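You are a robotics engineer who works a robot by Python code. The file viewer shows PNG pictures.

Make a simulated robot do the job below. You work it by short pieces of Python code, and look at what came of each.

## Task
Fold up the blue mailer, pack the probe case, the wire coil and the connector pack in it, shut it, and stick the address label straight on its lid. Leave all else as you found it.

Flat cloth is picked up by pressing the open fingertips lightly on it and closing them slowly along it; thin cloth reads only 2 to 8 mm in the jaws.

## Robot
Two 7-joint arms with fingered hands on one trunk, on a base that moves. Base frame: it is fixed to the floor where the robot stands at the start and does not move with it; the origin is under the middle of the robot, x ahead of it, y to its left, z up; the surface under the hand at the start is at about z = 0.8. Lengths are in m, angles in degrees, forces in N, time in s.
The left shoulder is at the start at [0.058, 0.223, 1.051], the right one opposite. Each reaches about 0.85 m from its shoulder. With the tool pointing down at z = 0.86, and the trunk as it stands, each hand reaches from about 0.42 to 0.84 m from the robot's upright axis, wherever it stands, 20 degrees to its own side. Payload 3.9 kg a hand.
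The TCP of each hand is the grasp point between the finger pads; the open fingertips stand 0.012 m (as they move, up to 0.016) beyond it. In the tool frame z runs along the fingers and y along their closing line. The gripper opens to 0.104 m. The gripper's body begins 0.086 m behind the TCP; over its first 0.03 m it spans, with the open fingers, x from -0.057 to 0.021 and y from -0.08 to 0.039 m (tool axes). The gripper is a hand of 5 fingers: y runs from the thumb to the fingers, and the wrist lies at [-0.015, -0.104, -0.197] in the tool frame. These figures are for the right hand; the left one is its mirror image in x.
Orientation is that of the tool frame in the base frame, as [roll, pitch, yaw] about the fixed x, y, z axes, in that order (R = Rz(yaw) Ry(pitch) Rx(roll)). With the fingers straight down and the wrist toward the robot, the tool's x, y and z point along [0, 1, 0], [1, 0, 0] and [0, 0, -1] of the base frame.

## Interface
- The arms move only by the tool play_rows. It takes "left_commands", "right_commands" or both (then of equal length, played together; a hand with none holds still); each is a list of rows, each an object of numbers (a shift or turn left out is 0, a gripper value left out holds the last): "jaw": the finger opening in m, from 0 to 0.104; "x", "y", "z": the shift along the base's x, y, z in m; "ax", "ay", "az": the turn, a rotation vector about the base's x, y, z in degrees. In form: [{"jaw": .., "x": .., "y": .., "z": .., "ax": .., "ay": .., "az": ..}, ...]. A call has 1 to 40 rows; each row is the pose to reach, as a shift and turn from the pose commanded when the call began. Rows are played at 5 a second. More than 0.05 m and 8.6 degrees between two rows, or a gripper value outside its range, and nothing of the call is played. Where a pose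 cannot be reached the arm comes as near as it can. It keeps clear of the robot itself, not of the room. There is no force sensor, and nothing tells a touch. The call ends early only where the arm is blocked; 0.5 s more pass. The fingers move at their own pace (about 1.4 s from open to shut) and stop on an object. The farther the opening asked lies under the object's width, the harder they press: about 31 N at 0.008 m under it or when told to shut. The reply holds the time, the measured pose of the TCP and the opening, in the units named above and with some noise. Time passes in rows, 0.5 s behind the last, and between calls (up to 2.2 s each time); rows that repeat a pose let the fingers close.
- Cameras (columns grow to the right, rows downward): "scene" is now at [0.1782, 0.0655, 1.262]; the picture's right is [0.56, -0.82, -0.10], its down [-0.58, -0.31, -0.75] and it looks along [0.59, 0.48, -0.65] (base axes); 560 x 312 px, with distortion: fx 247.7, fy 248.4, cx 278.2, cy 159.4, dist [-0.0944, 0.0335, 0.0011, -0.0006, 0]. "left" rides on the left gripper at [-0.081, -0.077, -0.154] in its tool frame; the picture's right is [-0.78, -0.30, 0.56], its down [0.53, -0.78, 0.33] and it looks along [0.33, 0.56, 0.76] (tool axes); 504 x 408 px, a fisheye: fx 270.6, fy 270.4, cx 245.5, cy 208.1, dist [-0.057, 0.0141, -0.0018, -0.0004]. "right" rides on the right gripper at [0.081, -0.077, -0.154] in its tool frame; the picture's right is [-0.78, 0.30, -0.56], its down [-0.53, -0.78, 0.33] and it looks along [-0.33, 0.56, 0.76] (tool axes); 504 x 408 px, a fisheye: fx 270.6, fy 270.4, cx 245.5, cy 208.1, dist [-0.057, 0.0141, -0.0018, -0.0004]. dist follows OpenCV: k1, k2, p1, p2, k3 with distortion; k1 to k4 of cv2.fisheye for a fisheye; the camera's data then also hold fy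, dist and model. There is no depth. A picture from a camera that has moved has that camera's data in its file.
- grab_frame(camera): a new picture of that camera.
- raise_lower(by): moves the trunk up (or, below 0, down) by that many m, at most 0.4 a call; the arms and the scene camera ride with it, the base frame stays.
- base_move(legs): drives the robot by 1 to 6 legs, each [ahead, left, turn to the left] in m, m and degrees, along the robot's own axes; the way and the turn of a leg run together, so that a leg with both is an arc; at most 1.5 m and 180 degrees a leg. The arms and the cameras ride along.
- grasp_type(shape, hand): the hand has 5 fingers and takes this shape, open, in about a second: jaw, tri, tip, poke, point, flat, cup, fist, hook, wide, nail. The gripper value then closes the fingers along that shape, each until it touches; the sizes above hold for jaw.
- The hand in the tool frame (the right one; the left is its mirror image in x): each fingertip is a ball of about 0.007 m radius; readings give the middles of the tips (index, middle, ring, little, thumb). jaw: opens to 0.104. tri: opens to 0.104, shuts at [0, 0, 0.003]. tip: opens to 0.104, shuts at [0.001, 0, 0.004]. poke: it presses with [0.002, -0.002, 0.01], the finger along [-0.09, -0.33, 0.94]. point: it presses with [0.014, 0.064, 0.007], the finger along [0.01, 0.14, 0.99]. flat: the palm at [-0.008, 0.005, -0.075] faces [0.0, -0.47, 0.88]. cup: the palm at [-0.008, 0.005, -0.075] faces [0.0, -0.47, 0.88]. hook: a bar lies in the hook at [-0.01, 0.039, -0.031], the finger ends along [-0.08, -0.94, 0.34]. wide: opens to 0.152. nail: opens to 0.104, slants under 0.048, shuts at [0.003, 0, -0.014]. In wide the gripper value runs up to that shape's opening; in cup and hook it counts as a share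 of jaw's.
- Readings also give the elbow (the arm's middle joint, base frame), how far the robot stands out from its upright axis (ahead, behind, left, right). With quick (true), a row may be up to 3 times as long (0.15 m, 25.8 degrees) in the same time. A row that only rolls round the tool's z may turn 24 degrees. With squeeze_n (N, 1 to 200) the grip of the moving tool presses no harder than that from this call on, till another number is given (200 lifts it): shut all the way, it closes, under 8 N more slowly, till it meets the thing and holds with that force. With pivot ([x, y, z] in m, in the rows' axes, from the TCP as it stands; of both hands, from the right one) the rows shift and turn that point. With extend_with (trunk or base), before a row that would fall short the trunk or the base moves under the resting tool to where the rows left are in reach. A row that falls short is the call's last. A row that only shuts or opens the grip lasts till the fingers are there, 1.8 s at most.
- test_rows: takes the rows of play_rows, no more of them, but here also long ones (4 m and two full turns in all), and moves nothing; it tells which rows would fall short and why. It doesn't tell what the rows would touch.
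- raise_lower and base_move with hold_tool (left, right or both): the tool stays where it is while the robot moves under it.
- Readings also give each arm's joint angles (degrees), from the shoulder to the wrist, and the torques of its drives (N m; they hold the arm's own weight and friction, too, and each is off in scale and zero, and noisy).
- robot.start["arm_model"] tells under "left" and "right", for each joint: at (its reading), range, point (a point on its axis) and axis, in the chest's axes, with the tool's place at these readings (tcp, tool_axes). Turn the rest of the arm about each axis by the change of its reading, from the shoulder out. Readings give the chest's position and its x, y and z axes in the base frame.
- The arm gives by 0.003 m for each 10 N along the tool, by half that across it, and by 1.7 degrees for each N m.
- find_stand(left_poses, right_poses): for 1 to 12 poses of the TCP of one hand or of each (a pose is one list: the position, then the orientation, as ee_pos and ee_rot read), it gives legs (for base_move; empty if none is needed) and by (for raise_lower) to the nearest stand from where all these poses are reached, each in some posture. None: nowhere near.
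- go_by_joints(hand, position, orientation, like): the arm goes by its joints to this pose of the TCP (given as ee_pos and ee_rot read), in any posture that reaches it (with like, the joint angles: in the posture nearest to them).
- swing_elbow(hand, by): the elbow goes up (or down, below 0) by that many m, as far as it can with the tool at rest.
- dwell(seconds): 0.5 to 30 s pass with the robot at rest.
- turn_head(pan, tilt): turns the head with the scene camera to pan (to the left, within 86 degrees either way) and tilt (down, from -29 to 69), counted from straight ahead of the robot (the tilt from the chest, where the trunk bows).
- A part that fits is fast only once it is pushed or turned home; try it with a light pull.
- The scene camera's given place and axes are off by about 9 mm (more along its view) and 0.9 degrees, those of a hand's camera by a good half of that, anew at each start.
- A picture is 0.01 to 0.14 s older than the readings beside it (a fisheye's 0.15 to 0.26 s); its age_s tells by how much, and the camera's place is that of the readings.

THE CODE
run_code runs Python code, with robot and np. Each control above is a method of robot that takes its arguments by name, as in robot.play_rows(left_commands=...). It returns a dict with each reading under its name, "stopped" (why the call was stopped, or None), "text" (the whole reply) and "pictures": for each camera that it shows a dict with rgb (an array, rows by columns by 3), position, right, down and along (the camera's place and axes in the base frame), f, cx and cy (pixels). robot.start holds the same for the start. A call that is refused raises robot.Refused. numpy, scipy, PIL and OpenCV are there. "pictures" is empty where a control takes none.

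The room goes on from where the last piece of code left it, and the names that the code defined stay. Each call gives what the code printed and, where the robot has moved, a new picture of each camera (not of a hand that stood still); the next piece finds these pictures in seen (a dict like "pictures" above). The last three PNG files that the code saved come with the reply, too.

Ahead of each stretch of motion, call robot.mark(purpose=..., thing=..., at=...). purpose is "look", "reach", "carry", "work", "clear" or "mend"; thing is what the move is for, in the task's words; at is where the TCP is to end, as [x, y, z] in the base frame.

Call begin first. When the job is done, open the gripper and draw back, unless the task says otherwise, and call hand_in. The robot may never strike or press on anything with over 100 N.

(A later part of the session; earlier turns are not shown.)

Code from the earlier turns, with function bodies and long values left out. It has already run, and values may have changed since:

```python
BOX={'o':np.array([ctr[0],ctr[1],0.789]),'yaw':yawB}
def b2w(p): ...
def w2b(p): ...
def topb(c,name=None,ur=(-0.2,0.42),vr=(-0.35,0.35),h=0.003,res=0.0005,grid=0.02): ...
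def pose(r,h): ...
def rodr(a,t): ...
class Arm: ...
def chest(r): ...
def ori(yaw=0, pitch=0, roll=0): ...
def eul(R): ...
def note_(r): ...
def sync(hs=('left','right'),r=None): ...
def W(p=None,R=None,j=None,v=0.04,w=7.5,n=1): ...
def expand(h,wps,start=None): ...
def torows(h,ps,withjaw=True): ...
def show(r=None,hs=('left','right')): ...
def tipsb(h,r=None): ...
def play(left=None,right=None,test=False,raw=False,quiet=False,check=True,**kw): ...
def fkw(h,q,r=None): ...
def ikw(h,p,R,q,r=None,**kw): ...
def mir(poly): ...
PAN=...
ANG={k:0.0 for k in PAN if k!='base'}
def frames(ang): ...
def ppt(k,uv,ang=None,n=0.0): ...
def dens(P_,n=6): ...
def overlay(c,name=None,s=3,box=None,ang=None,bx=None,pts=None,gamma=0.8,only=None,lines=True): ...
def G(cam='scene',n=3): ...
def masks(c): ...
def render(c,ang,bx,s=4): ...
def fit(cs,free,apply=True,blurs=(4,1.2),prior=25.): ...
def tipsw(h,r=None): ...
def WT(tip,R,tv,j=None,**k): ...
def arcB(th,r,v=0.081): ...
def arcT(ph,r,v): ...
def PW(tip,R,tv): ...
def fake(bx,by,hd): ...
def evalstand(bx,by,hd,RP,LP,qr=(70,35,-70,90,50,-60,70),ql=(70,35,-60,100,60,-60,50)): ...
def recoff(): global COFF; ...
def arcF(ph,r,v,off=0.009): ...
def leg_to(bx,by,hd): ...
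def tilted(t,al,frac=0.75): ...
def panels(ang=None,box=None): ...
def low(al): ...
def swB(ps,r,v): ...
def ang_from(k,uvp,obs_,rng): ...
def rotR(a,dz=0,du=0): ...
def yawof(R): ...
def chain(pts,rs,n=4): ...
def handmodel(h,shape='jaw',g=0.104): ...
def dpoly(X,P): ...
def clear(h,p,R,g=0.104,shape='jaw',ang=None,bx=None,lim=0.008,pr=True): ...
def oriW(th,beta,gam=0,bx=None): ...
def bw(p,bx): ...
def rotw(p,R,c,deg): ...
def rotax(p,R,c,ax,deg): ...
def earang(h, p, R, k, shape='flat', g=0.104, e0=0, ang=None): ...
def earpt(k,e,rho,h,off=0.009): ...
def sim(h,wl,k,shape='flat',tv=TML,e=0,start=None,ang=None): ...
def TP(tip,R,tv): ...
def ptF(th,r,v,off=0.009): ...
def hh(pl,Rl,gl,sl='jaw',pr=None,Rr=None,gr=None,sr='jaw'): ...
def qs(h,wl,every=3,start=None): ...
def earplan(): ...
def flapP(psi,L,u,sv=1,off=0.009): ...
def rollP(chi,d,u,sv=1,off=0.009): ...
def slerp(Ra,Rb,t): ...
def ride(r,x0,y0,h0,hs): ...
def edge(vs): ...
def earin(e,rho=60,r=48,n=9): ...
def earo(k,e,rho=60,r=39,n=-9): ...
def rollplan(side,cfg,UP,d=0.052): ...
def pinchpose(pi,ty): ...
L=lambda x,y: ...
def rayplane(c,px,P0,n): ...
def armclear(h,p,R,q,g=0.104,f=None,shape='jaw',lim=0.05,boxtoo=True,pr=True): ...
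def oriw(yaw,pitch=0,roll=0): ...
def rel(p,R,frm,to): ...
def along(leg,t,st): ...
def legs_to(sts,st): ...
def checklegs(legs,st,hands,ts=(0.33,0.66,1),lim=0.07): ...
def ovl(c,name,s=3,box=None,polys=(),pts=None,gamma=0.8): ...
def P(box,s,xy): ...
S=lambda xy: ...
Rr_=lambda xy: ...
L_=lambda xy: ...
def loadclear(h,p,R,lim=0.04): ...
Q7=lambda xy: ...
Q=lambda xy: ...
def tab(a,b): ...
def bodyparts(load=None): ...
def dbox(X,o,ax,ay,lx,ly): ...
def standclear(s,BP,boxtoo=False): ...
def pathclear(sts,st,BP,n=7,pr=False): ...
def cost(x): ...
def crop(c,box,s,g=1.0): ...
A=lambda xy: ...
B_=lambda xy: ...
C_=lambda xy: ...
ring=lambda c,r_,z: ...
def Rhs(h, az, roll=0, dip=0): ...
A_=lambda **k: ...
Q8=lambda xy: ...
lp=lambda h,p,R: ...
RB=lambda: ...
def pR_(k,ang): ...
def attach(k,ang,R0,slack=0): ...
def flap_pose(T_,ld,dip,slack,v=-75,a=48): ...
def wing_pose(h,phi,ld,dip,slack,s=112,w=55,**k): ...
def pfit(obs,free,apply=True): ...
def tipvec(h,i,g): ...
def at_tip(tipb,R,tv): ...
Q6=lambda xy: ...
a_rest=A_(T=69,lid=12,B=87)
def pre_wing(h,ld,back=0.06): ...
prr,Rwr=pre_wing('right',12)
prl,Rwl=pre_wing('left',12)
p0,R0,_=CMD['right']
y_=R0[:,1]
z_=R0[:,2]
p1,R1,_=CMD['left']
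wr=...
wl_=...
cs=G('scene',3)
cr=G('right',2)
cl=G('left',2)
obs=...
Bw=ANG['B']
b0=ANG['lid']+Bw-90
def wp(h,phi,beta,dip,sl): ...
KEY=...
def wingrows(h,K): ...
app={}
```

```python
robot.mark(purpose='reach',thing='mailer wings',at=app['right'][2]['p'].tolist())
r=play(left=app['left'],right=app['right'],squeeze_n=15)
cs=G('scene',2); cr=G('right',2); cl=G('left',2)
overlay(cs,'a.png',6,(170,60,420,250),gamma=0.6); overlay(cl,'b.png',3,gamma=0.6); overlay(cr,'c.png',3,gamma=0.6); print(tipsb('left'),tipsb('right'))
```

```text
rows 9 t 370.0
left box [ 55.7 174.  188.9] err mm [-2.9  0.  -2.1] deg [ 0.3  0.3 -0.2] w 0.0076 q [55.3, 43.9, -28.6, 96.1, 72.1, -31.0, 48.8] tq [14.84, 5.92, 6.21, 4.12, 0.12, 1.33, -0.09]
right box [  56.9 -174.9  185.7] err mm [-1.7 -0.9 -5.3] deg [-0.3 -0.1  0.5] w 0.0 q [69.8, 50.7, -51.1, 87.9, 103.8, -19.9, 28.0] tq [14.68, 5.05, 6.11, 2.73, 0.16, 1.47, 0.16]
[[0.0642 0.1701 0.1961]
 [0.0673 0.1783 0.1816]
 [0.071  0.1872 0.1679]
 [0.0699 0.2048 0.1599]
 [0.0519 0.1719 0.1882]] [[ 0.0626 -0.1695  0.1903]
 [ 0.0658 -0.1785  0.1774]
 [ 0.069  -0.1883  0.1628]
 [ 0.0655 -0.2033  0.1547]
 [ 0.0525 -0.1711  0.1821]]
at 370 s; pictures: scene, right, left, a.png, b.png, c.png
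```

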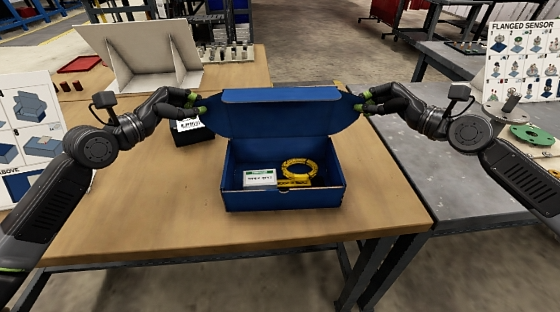

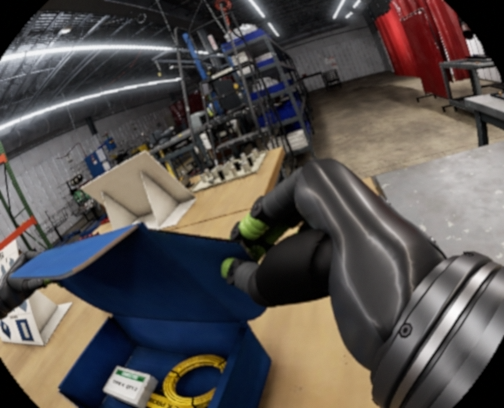

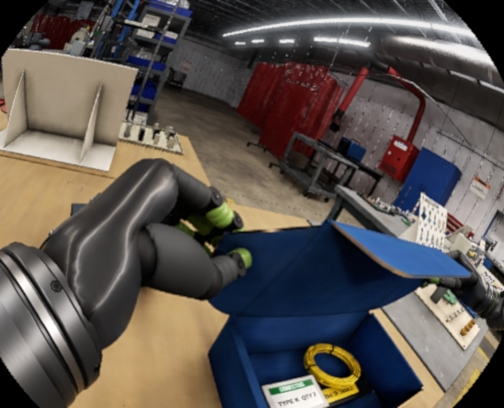

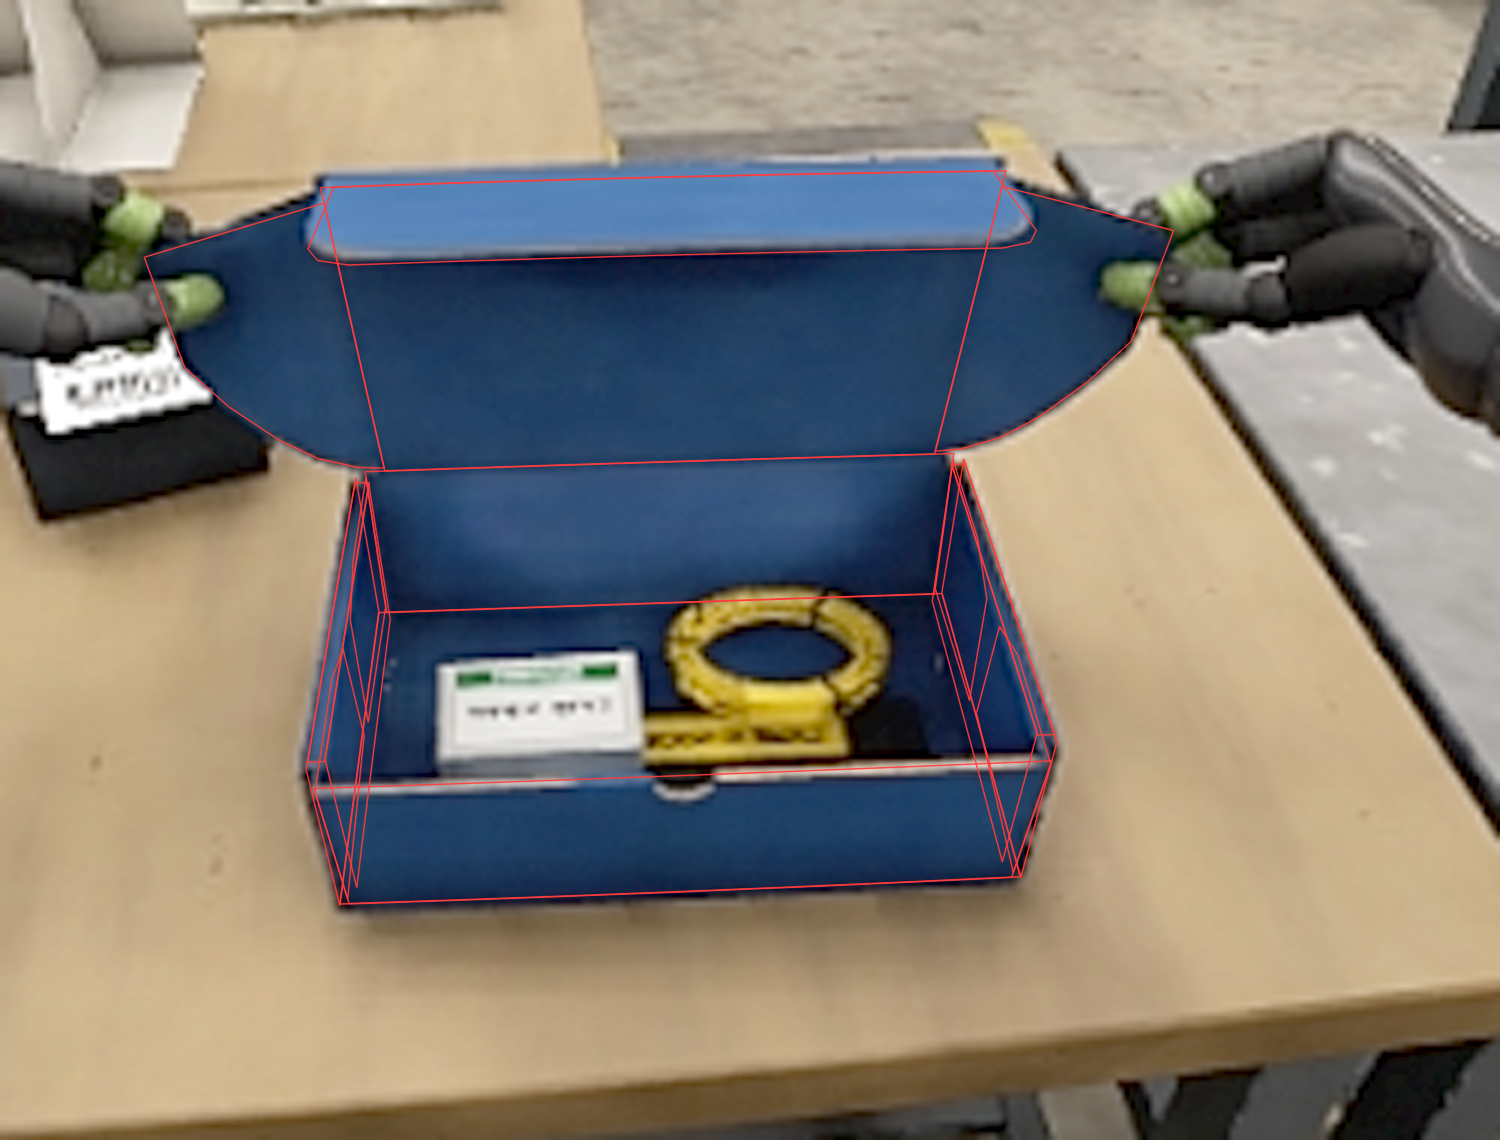

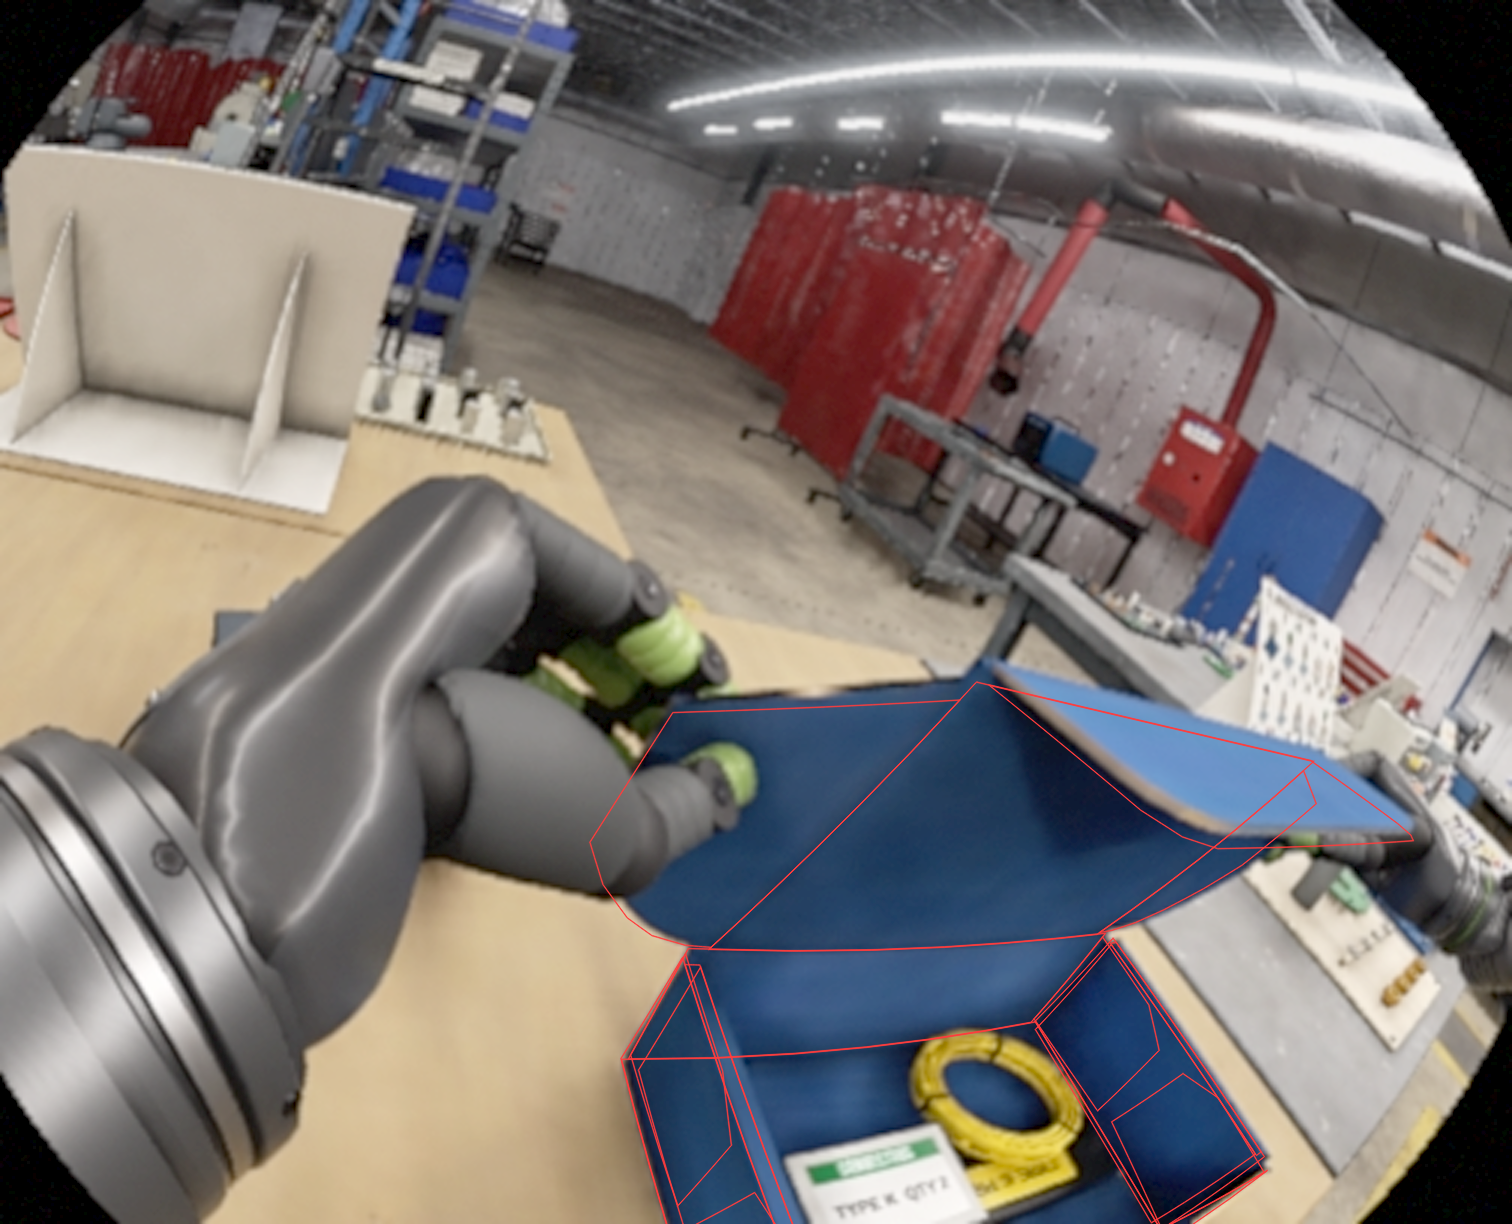

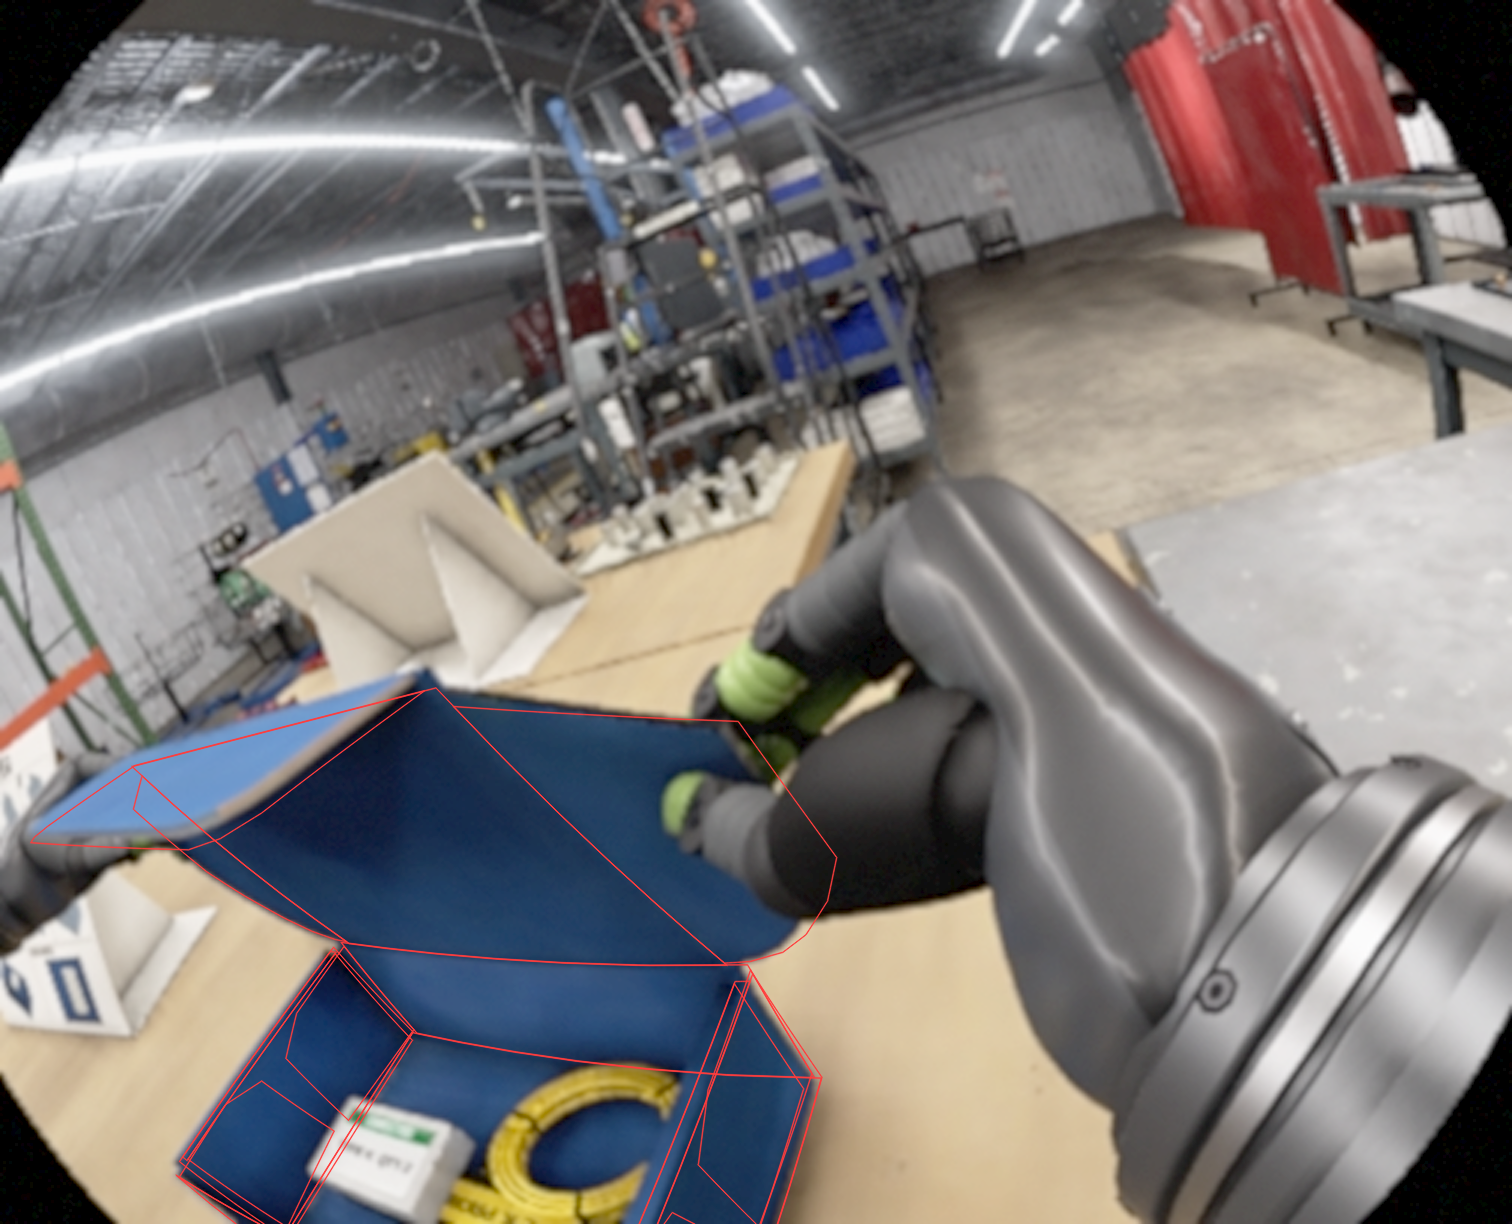

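```python
KEY[5:,3]=25
def wrows(h,K,dz=0.003,du=0.001): return [W(w_['p']+[du,0,dz],w_['R'],w=8.5) for w_ in wingrows(h,K)]
wl_=wrows('left',KEY[:6]); wr=wrows('right',KEY[:6])
robot.mark(purpose='work',thing='mailer wings',at=wr[-1]['p'].tolist())
r=play(left=wl_,right=wr)
ANG.update(wp('right',*KEY[5])[2])
cs=G('scene',2); cr=G('right',2); cl=G('left',2)
overlay(cs,'a.png',6,(170,60,420,250),gamma=0.6); overlay(cl,'b.png',3,gamma=0.5); overlay(cr,'c.png',3,gamma=0.5); print(tipsb('left'),tipsb('right'))
```

```text
rows 16 t 373.9
left box [ 19.4 116.1 182.6] err mm [-0.6  3.9 -4.5] deg [-0.2  0.8  0.6] w 0.0065 q [51.7, 5.7, -35.9, 113.4, -31.8, -95.9, 129.3] tq [14.52, -3.67, 1.2, 4.27, -0.16, 1.45, 0.02]
right box [  19.1 -118.7  179.8] err mm [-0.9 -6.3 -7.3] deg [ 0.1  0.8 -0.7] w 0.0 q [53.6, 12.0, -37.7, 113.8, -23.3, -92.9, 132.6] tq [14.95, -3.11, 1.24, 5.53, -0.29, 1.93, 0.16]
[[ 0.0264  0.123   0.1873]
 [ 0.0212  0.1236  0.1705]
 [ 0.0152  0.1239  0.1549]
 [-0.0009  0.1249  0.144 ]
 [ 0.0198  0.1096  0.1826]] [[ 0.0262 -0.1229  0.1845]
 [ 0.0202 -0.1232  0.168 ]
 [ 0.013  -0.123   0.1517]
 [-0.002  -0.1227  0.1427]
 [ 0.0192 -0.1103  0.1804]]
at 374 s; pictures: scene, right, left, a.png, b.png, c.png
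```

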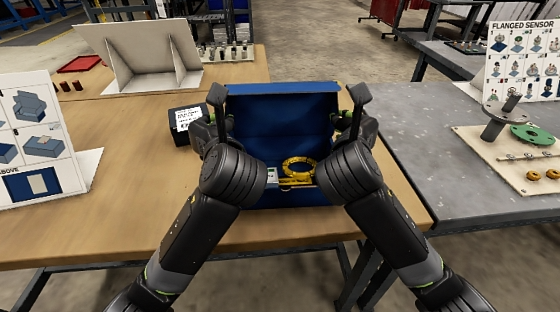

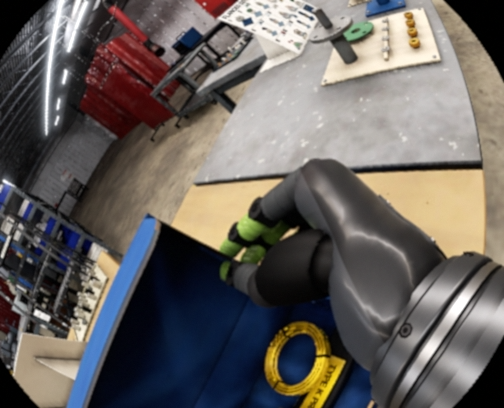

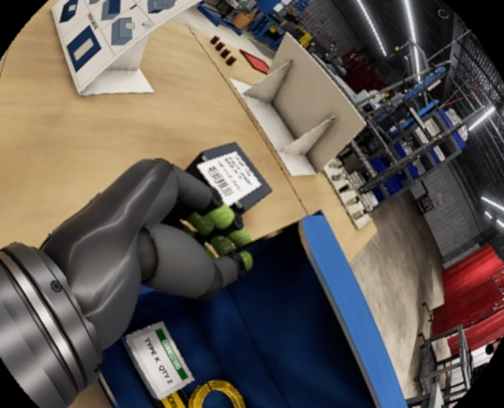

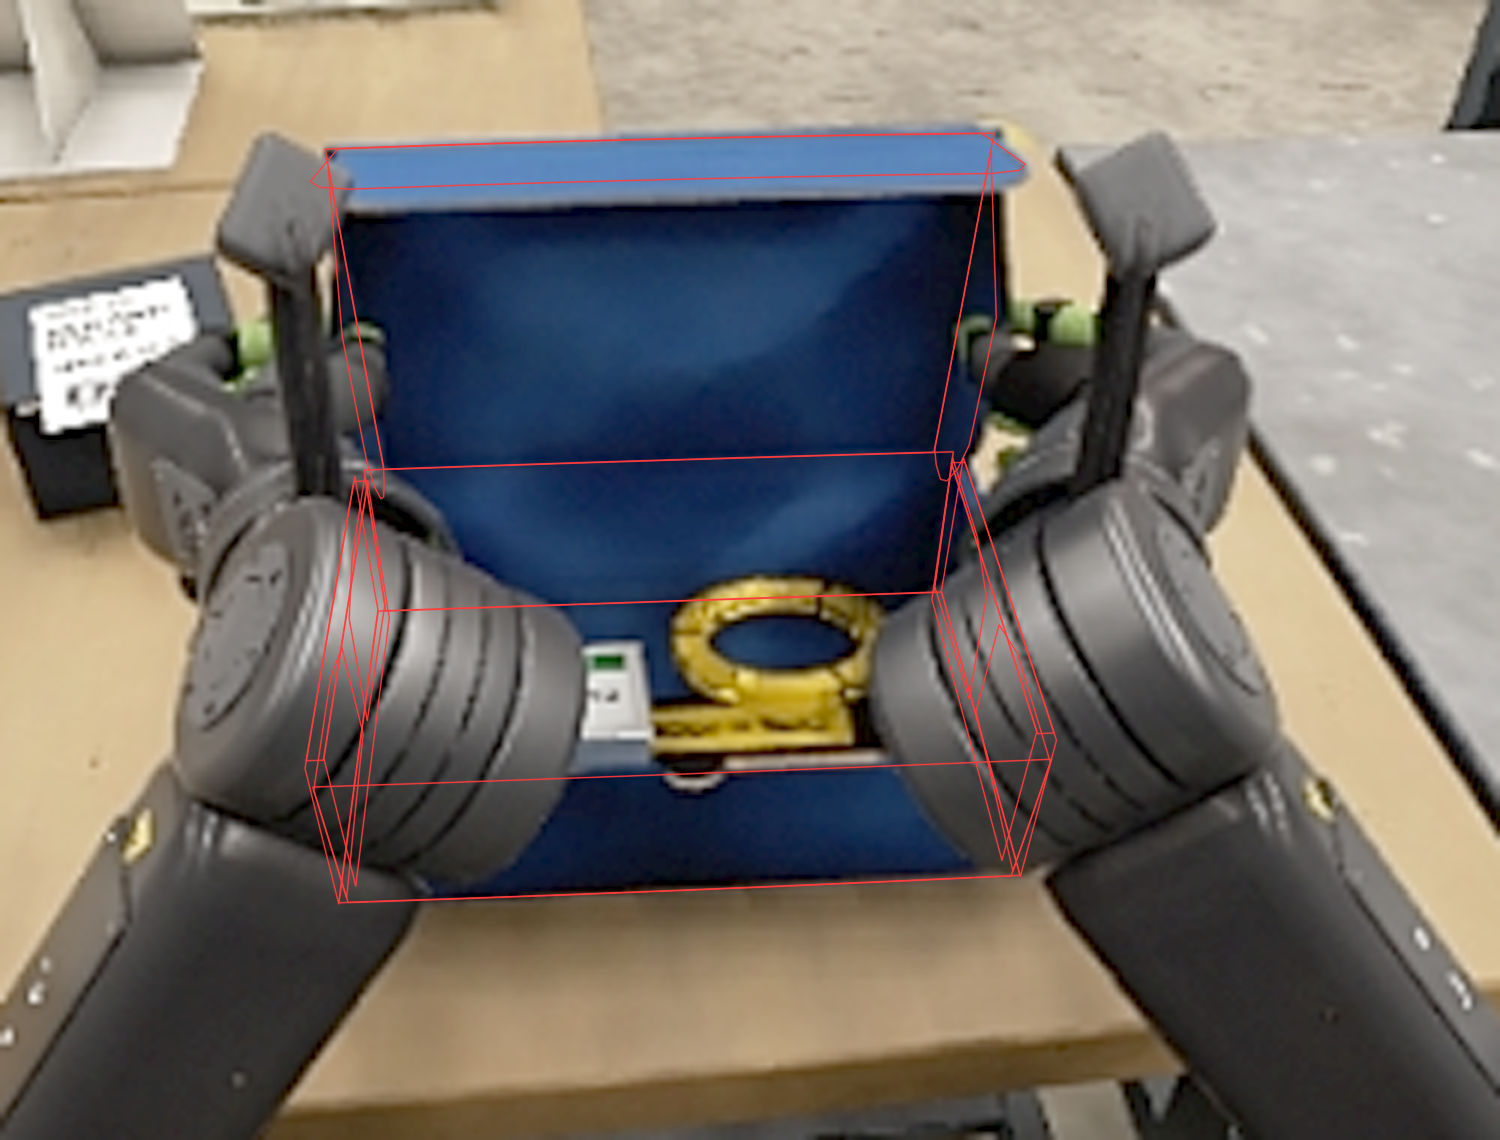

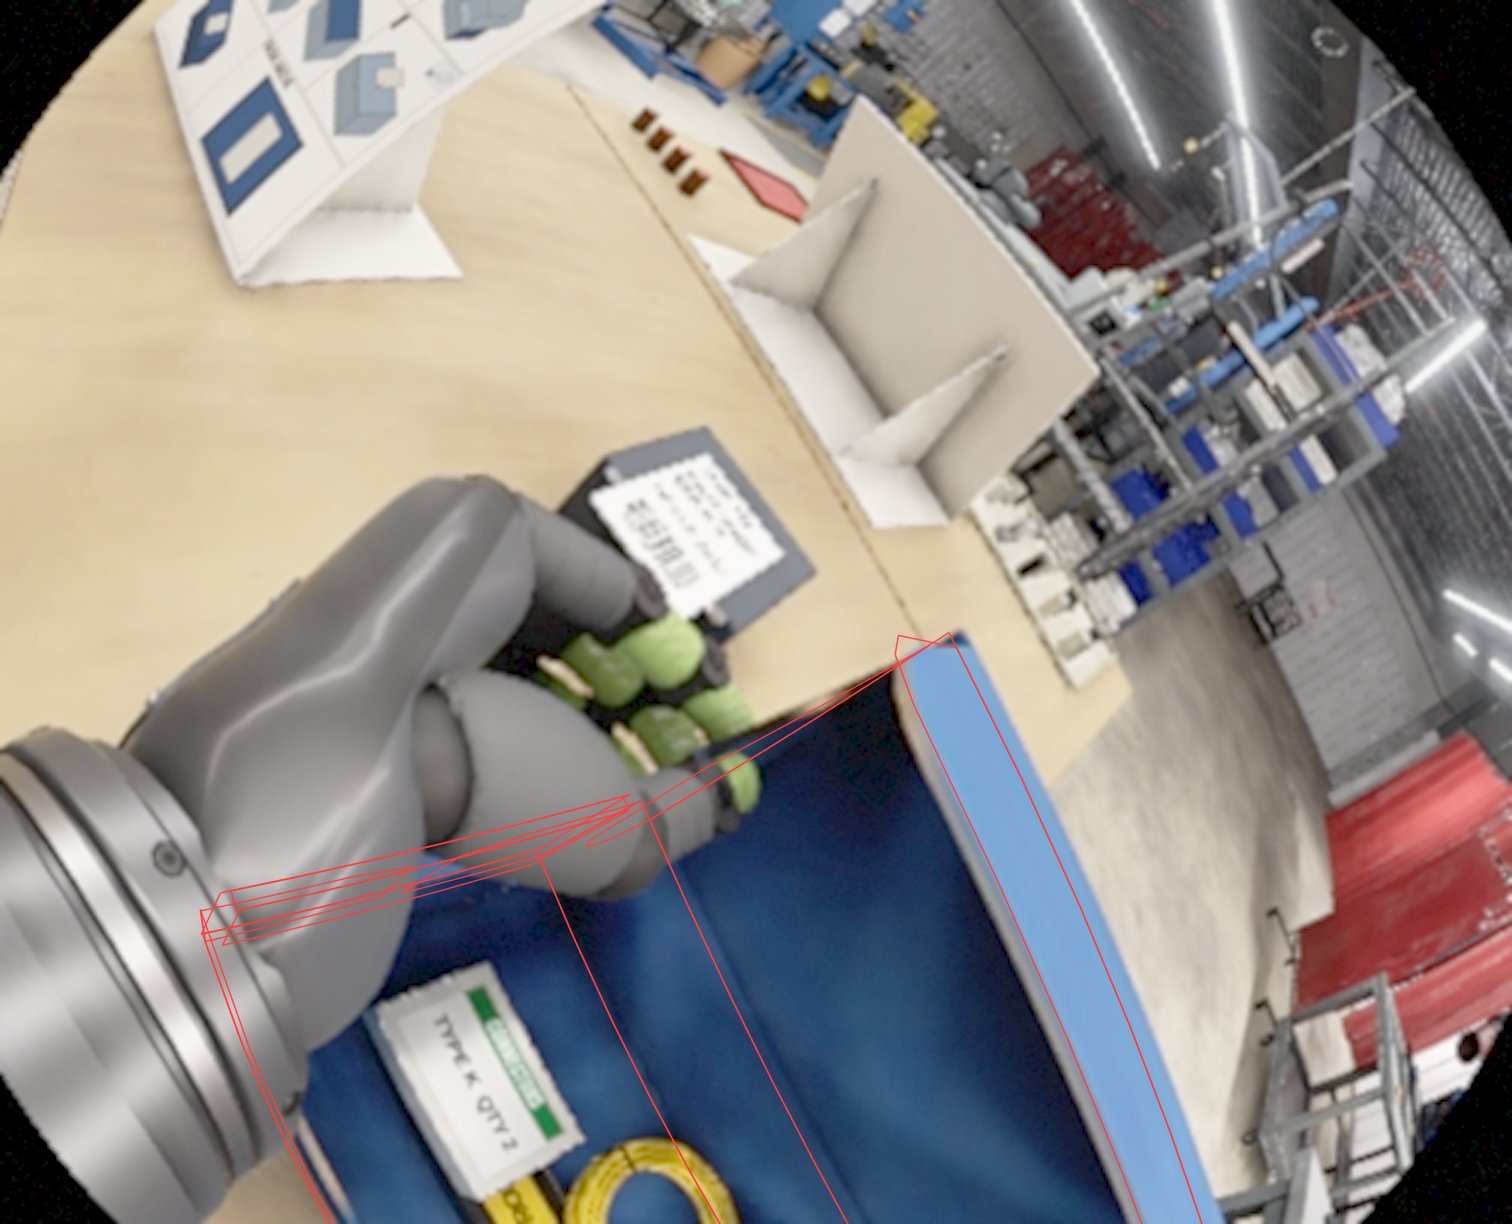

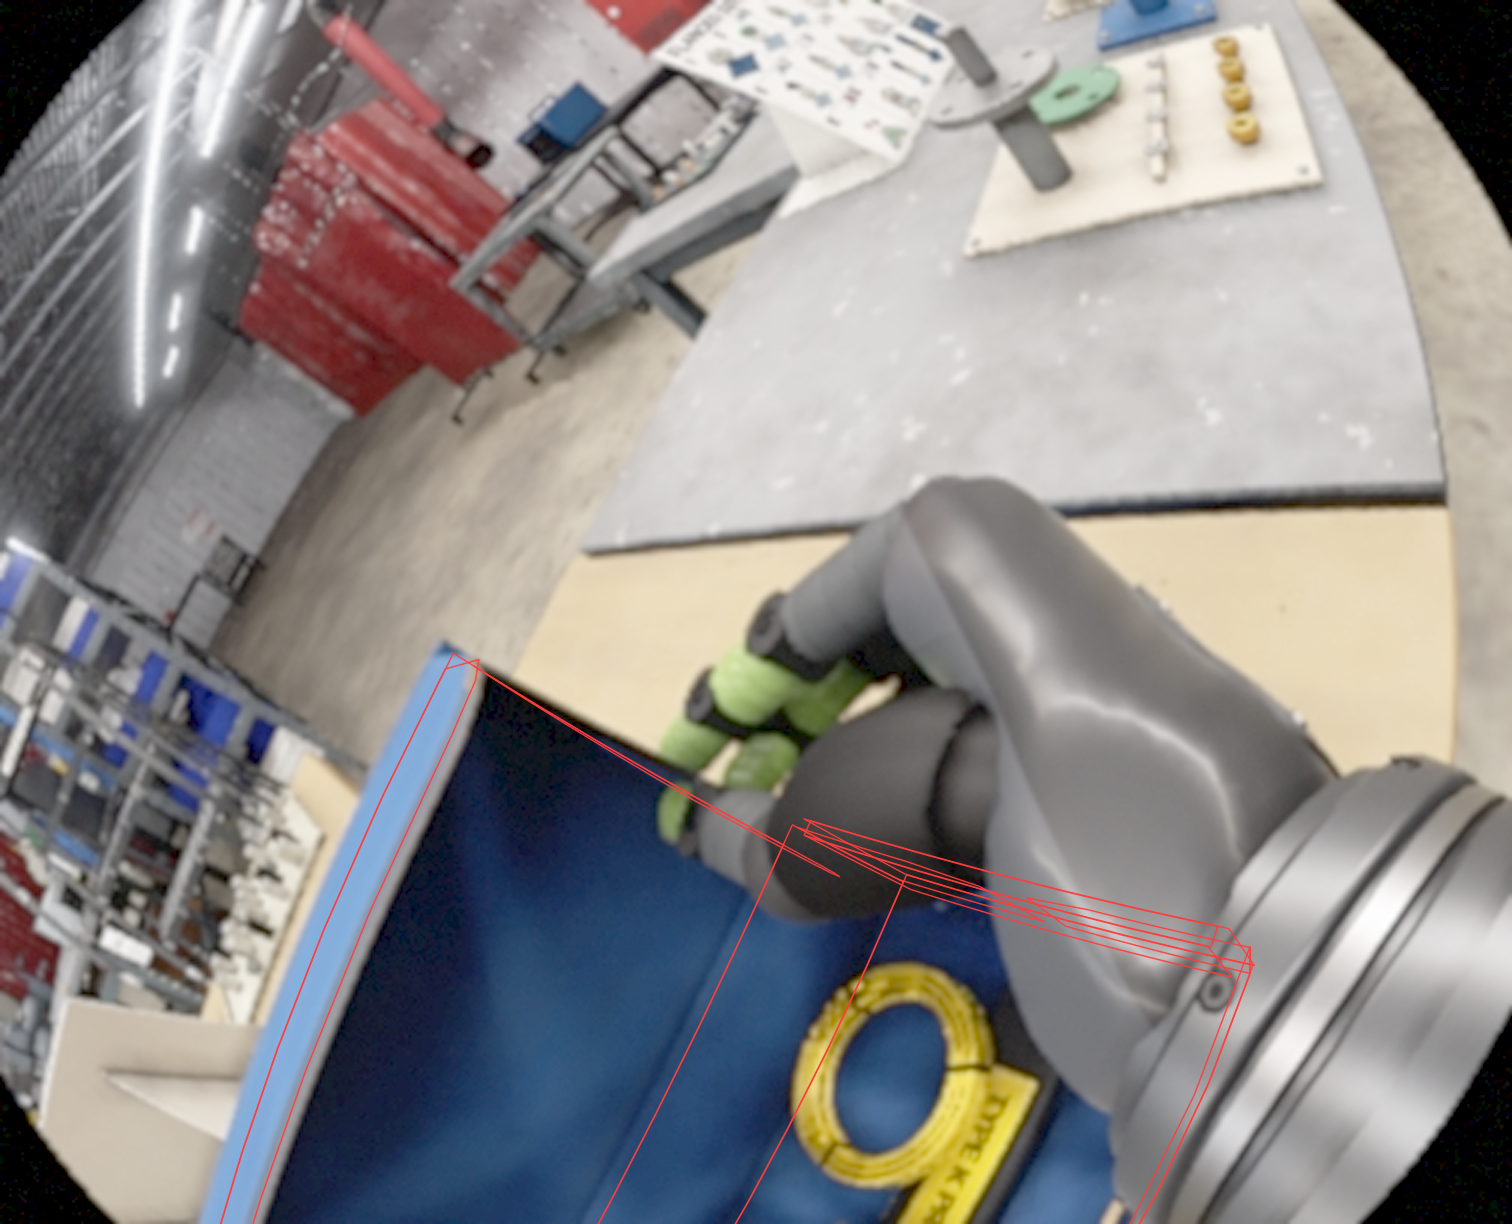

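```python
cl_lab=cl
ANG.update(F=85.5,B=86)
obs=[(cs,Q6((693,765)),'F',(-159,0)),(cs,Q6((1000,127)),'lid',(317,-119)),(cl,Q((963,632)),'lid',(317,119)),(cr,Q((443,645)),'lid',(317,-119))]
B0=dict(o=BOX['o'].copy(),yaw=BOX['yaw']); pfit(obs,['x','y','yaw','lid'])
overlay(cs,'a.png',9,(200,70,370,220),gamma=0.5); overlay(cl,'b.png',3,gamma=0.5); overlay(cr,'c.png',3,gamma=0.5)
for h in ('left','right'):
    t=tipsb(h); mid=(t[4]+(t[0]*0.65+t[1]*0.35))/2; Tl=frames(ANG)['lid']; l=Tl[0].T@(mid-Tl[1])*1000
    print(h,l.round(1),'phi',np.degrees(np.arctan2(l[2],abs(l[1])-119)).round(1))
```

```text
pfit {'lid': 9.0} [0.4167 0.0605 0.8   ] 3.59 res [-0.3, 0.2, -1.2, -0.8, -0.0, 0.7, 0.3, 0.2]
left [268.9 117.9  56.8] phi 91.1
right [ 266.6 -115.1   58.8] phi 93.8
at 374 s; pictures: a.png, b.png, c.png
```

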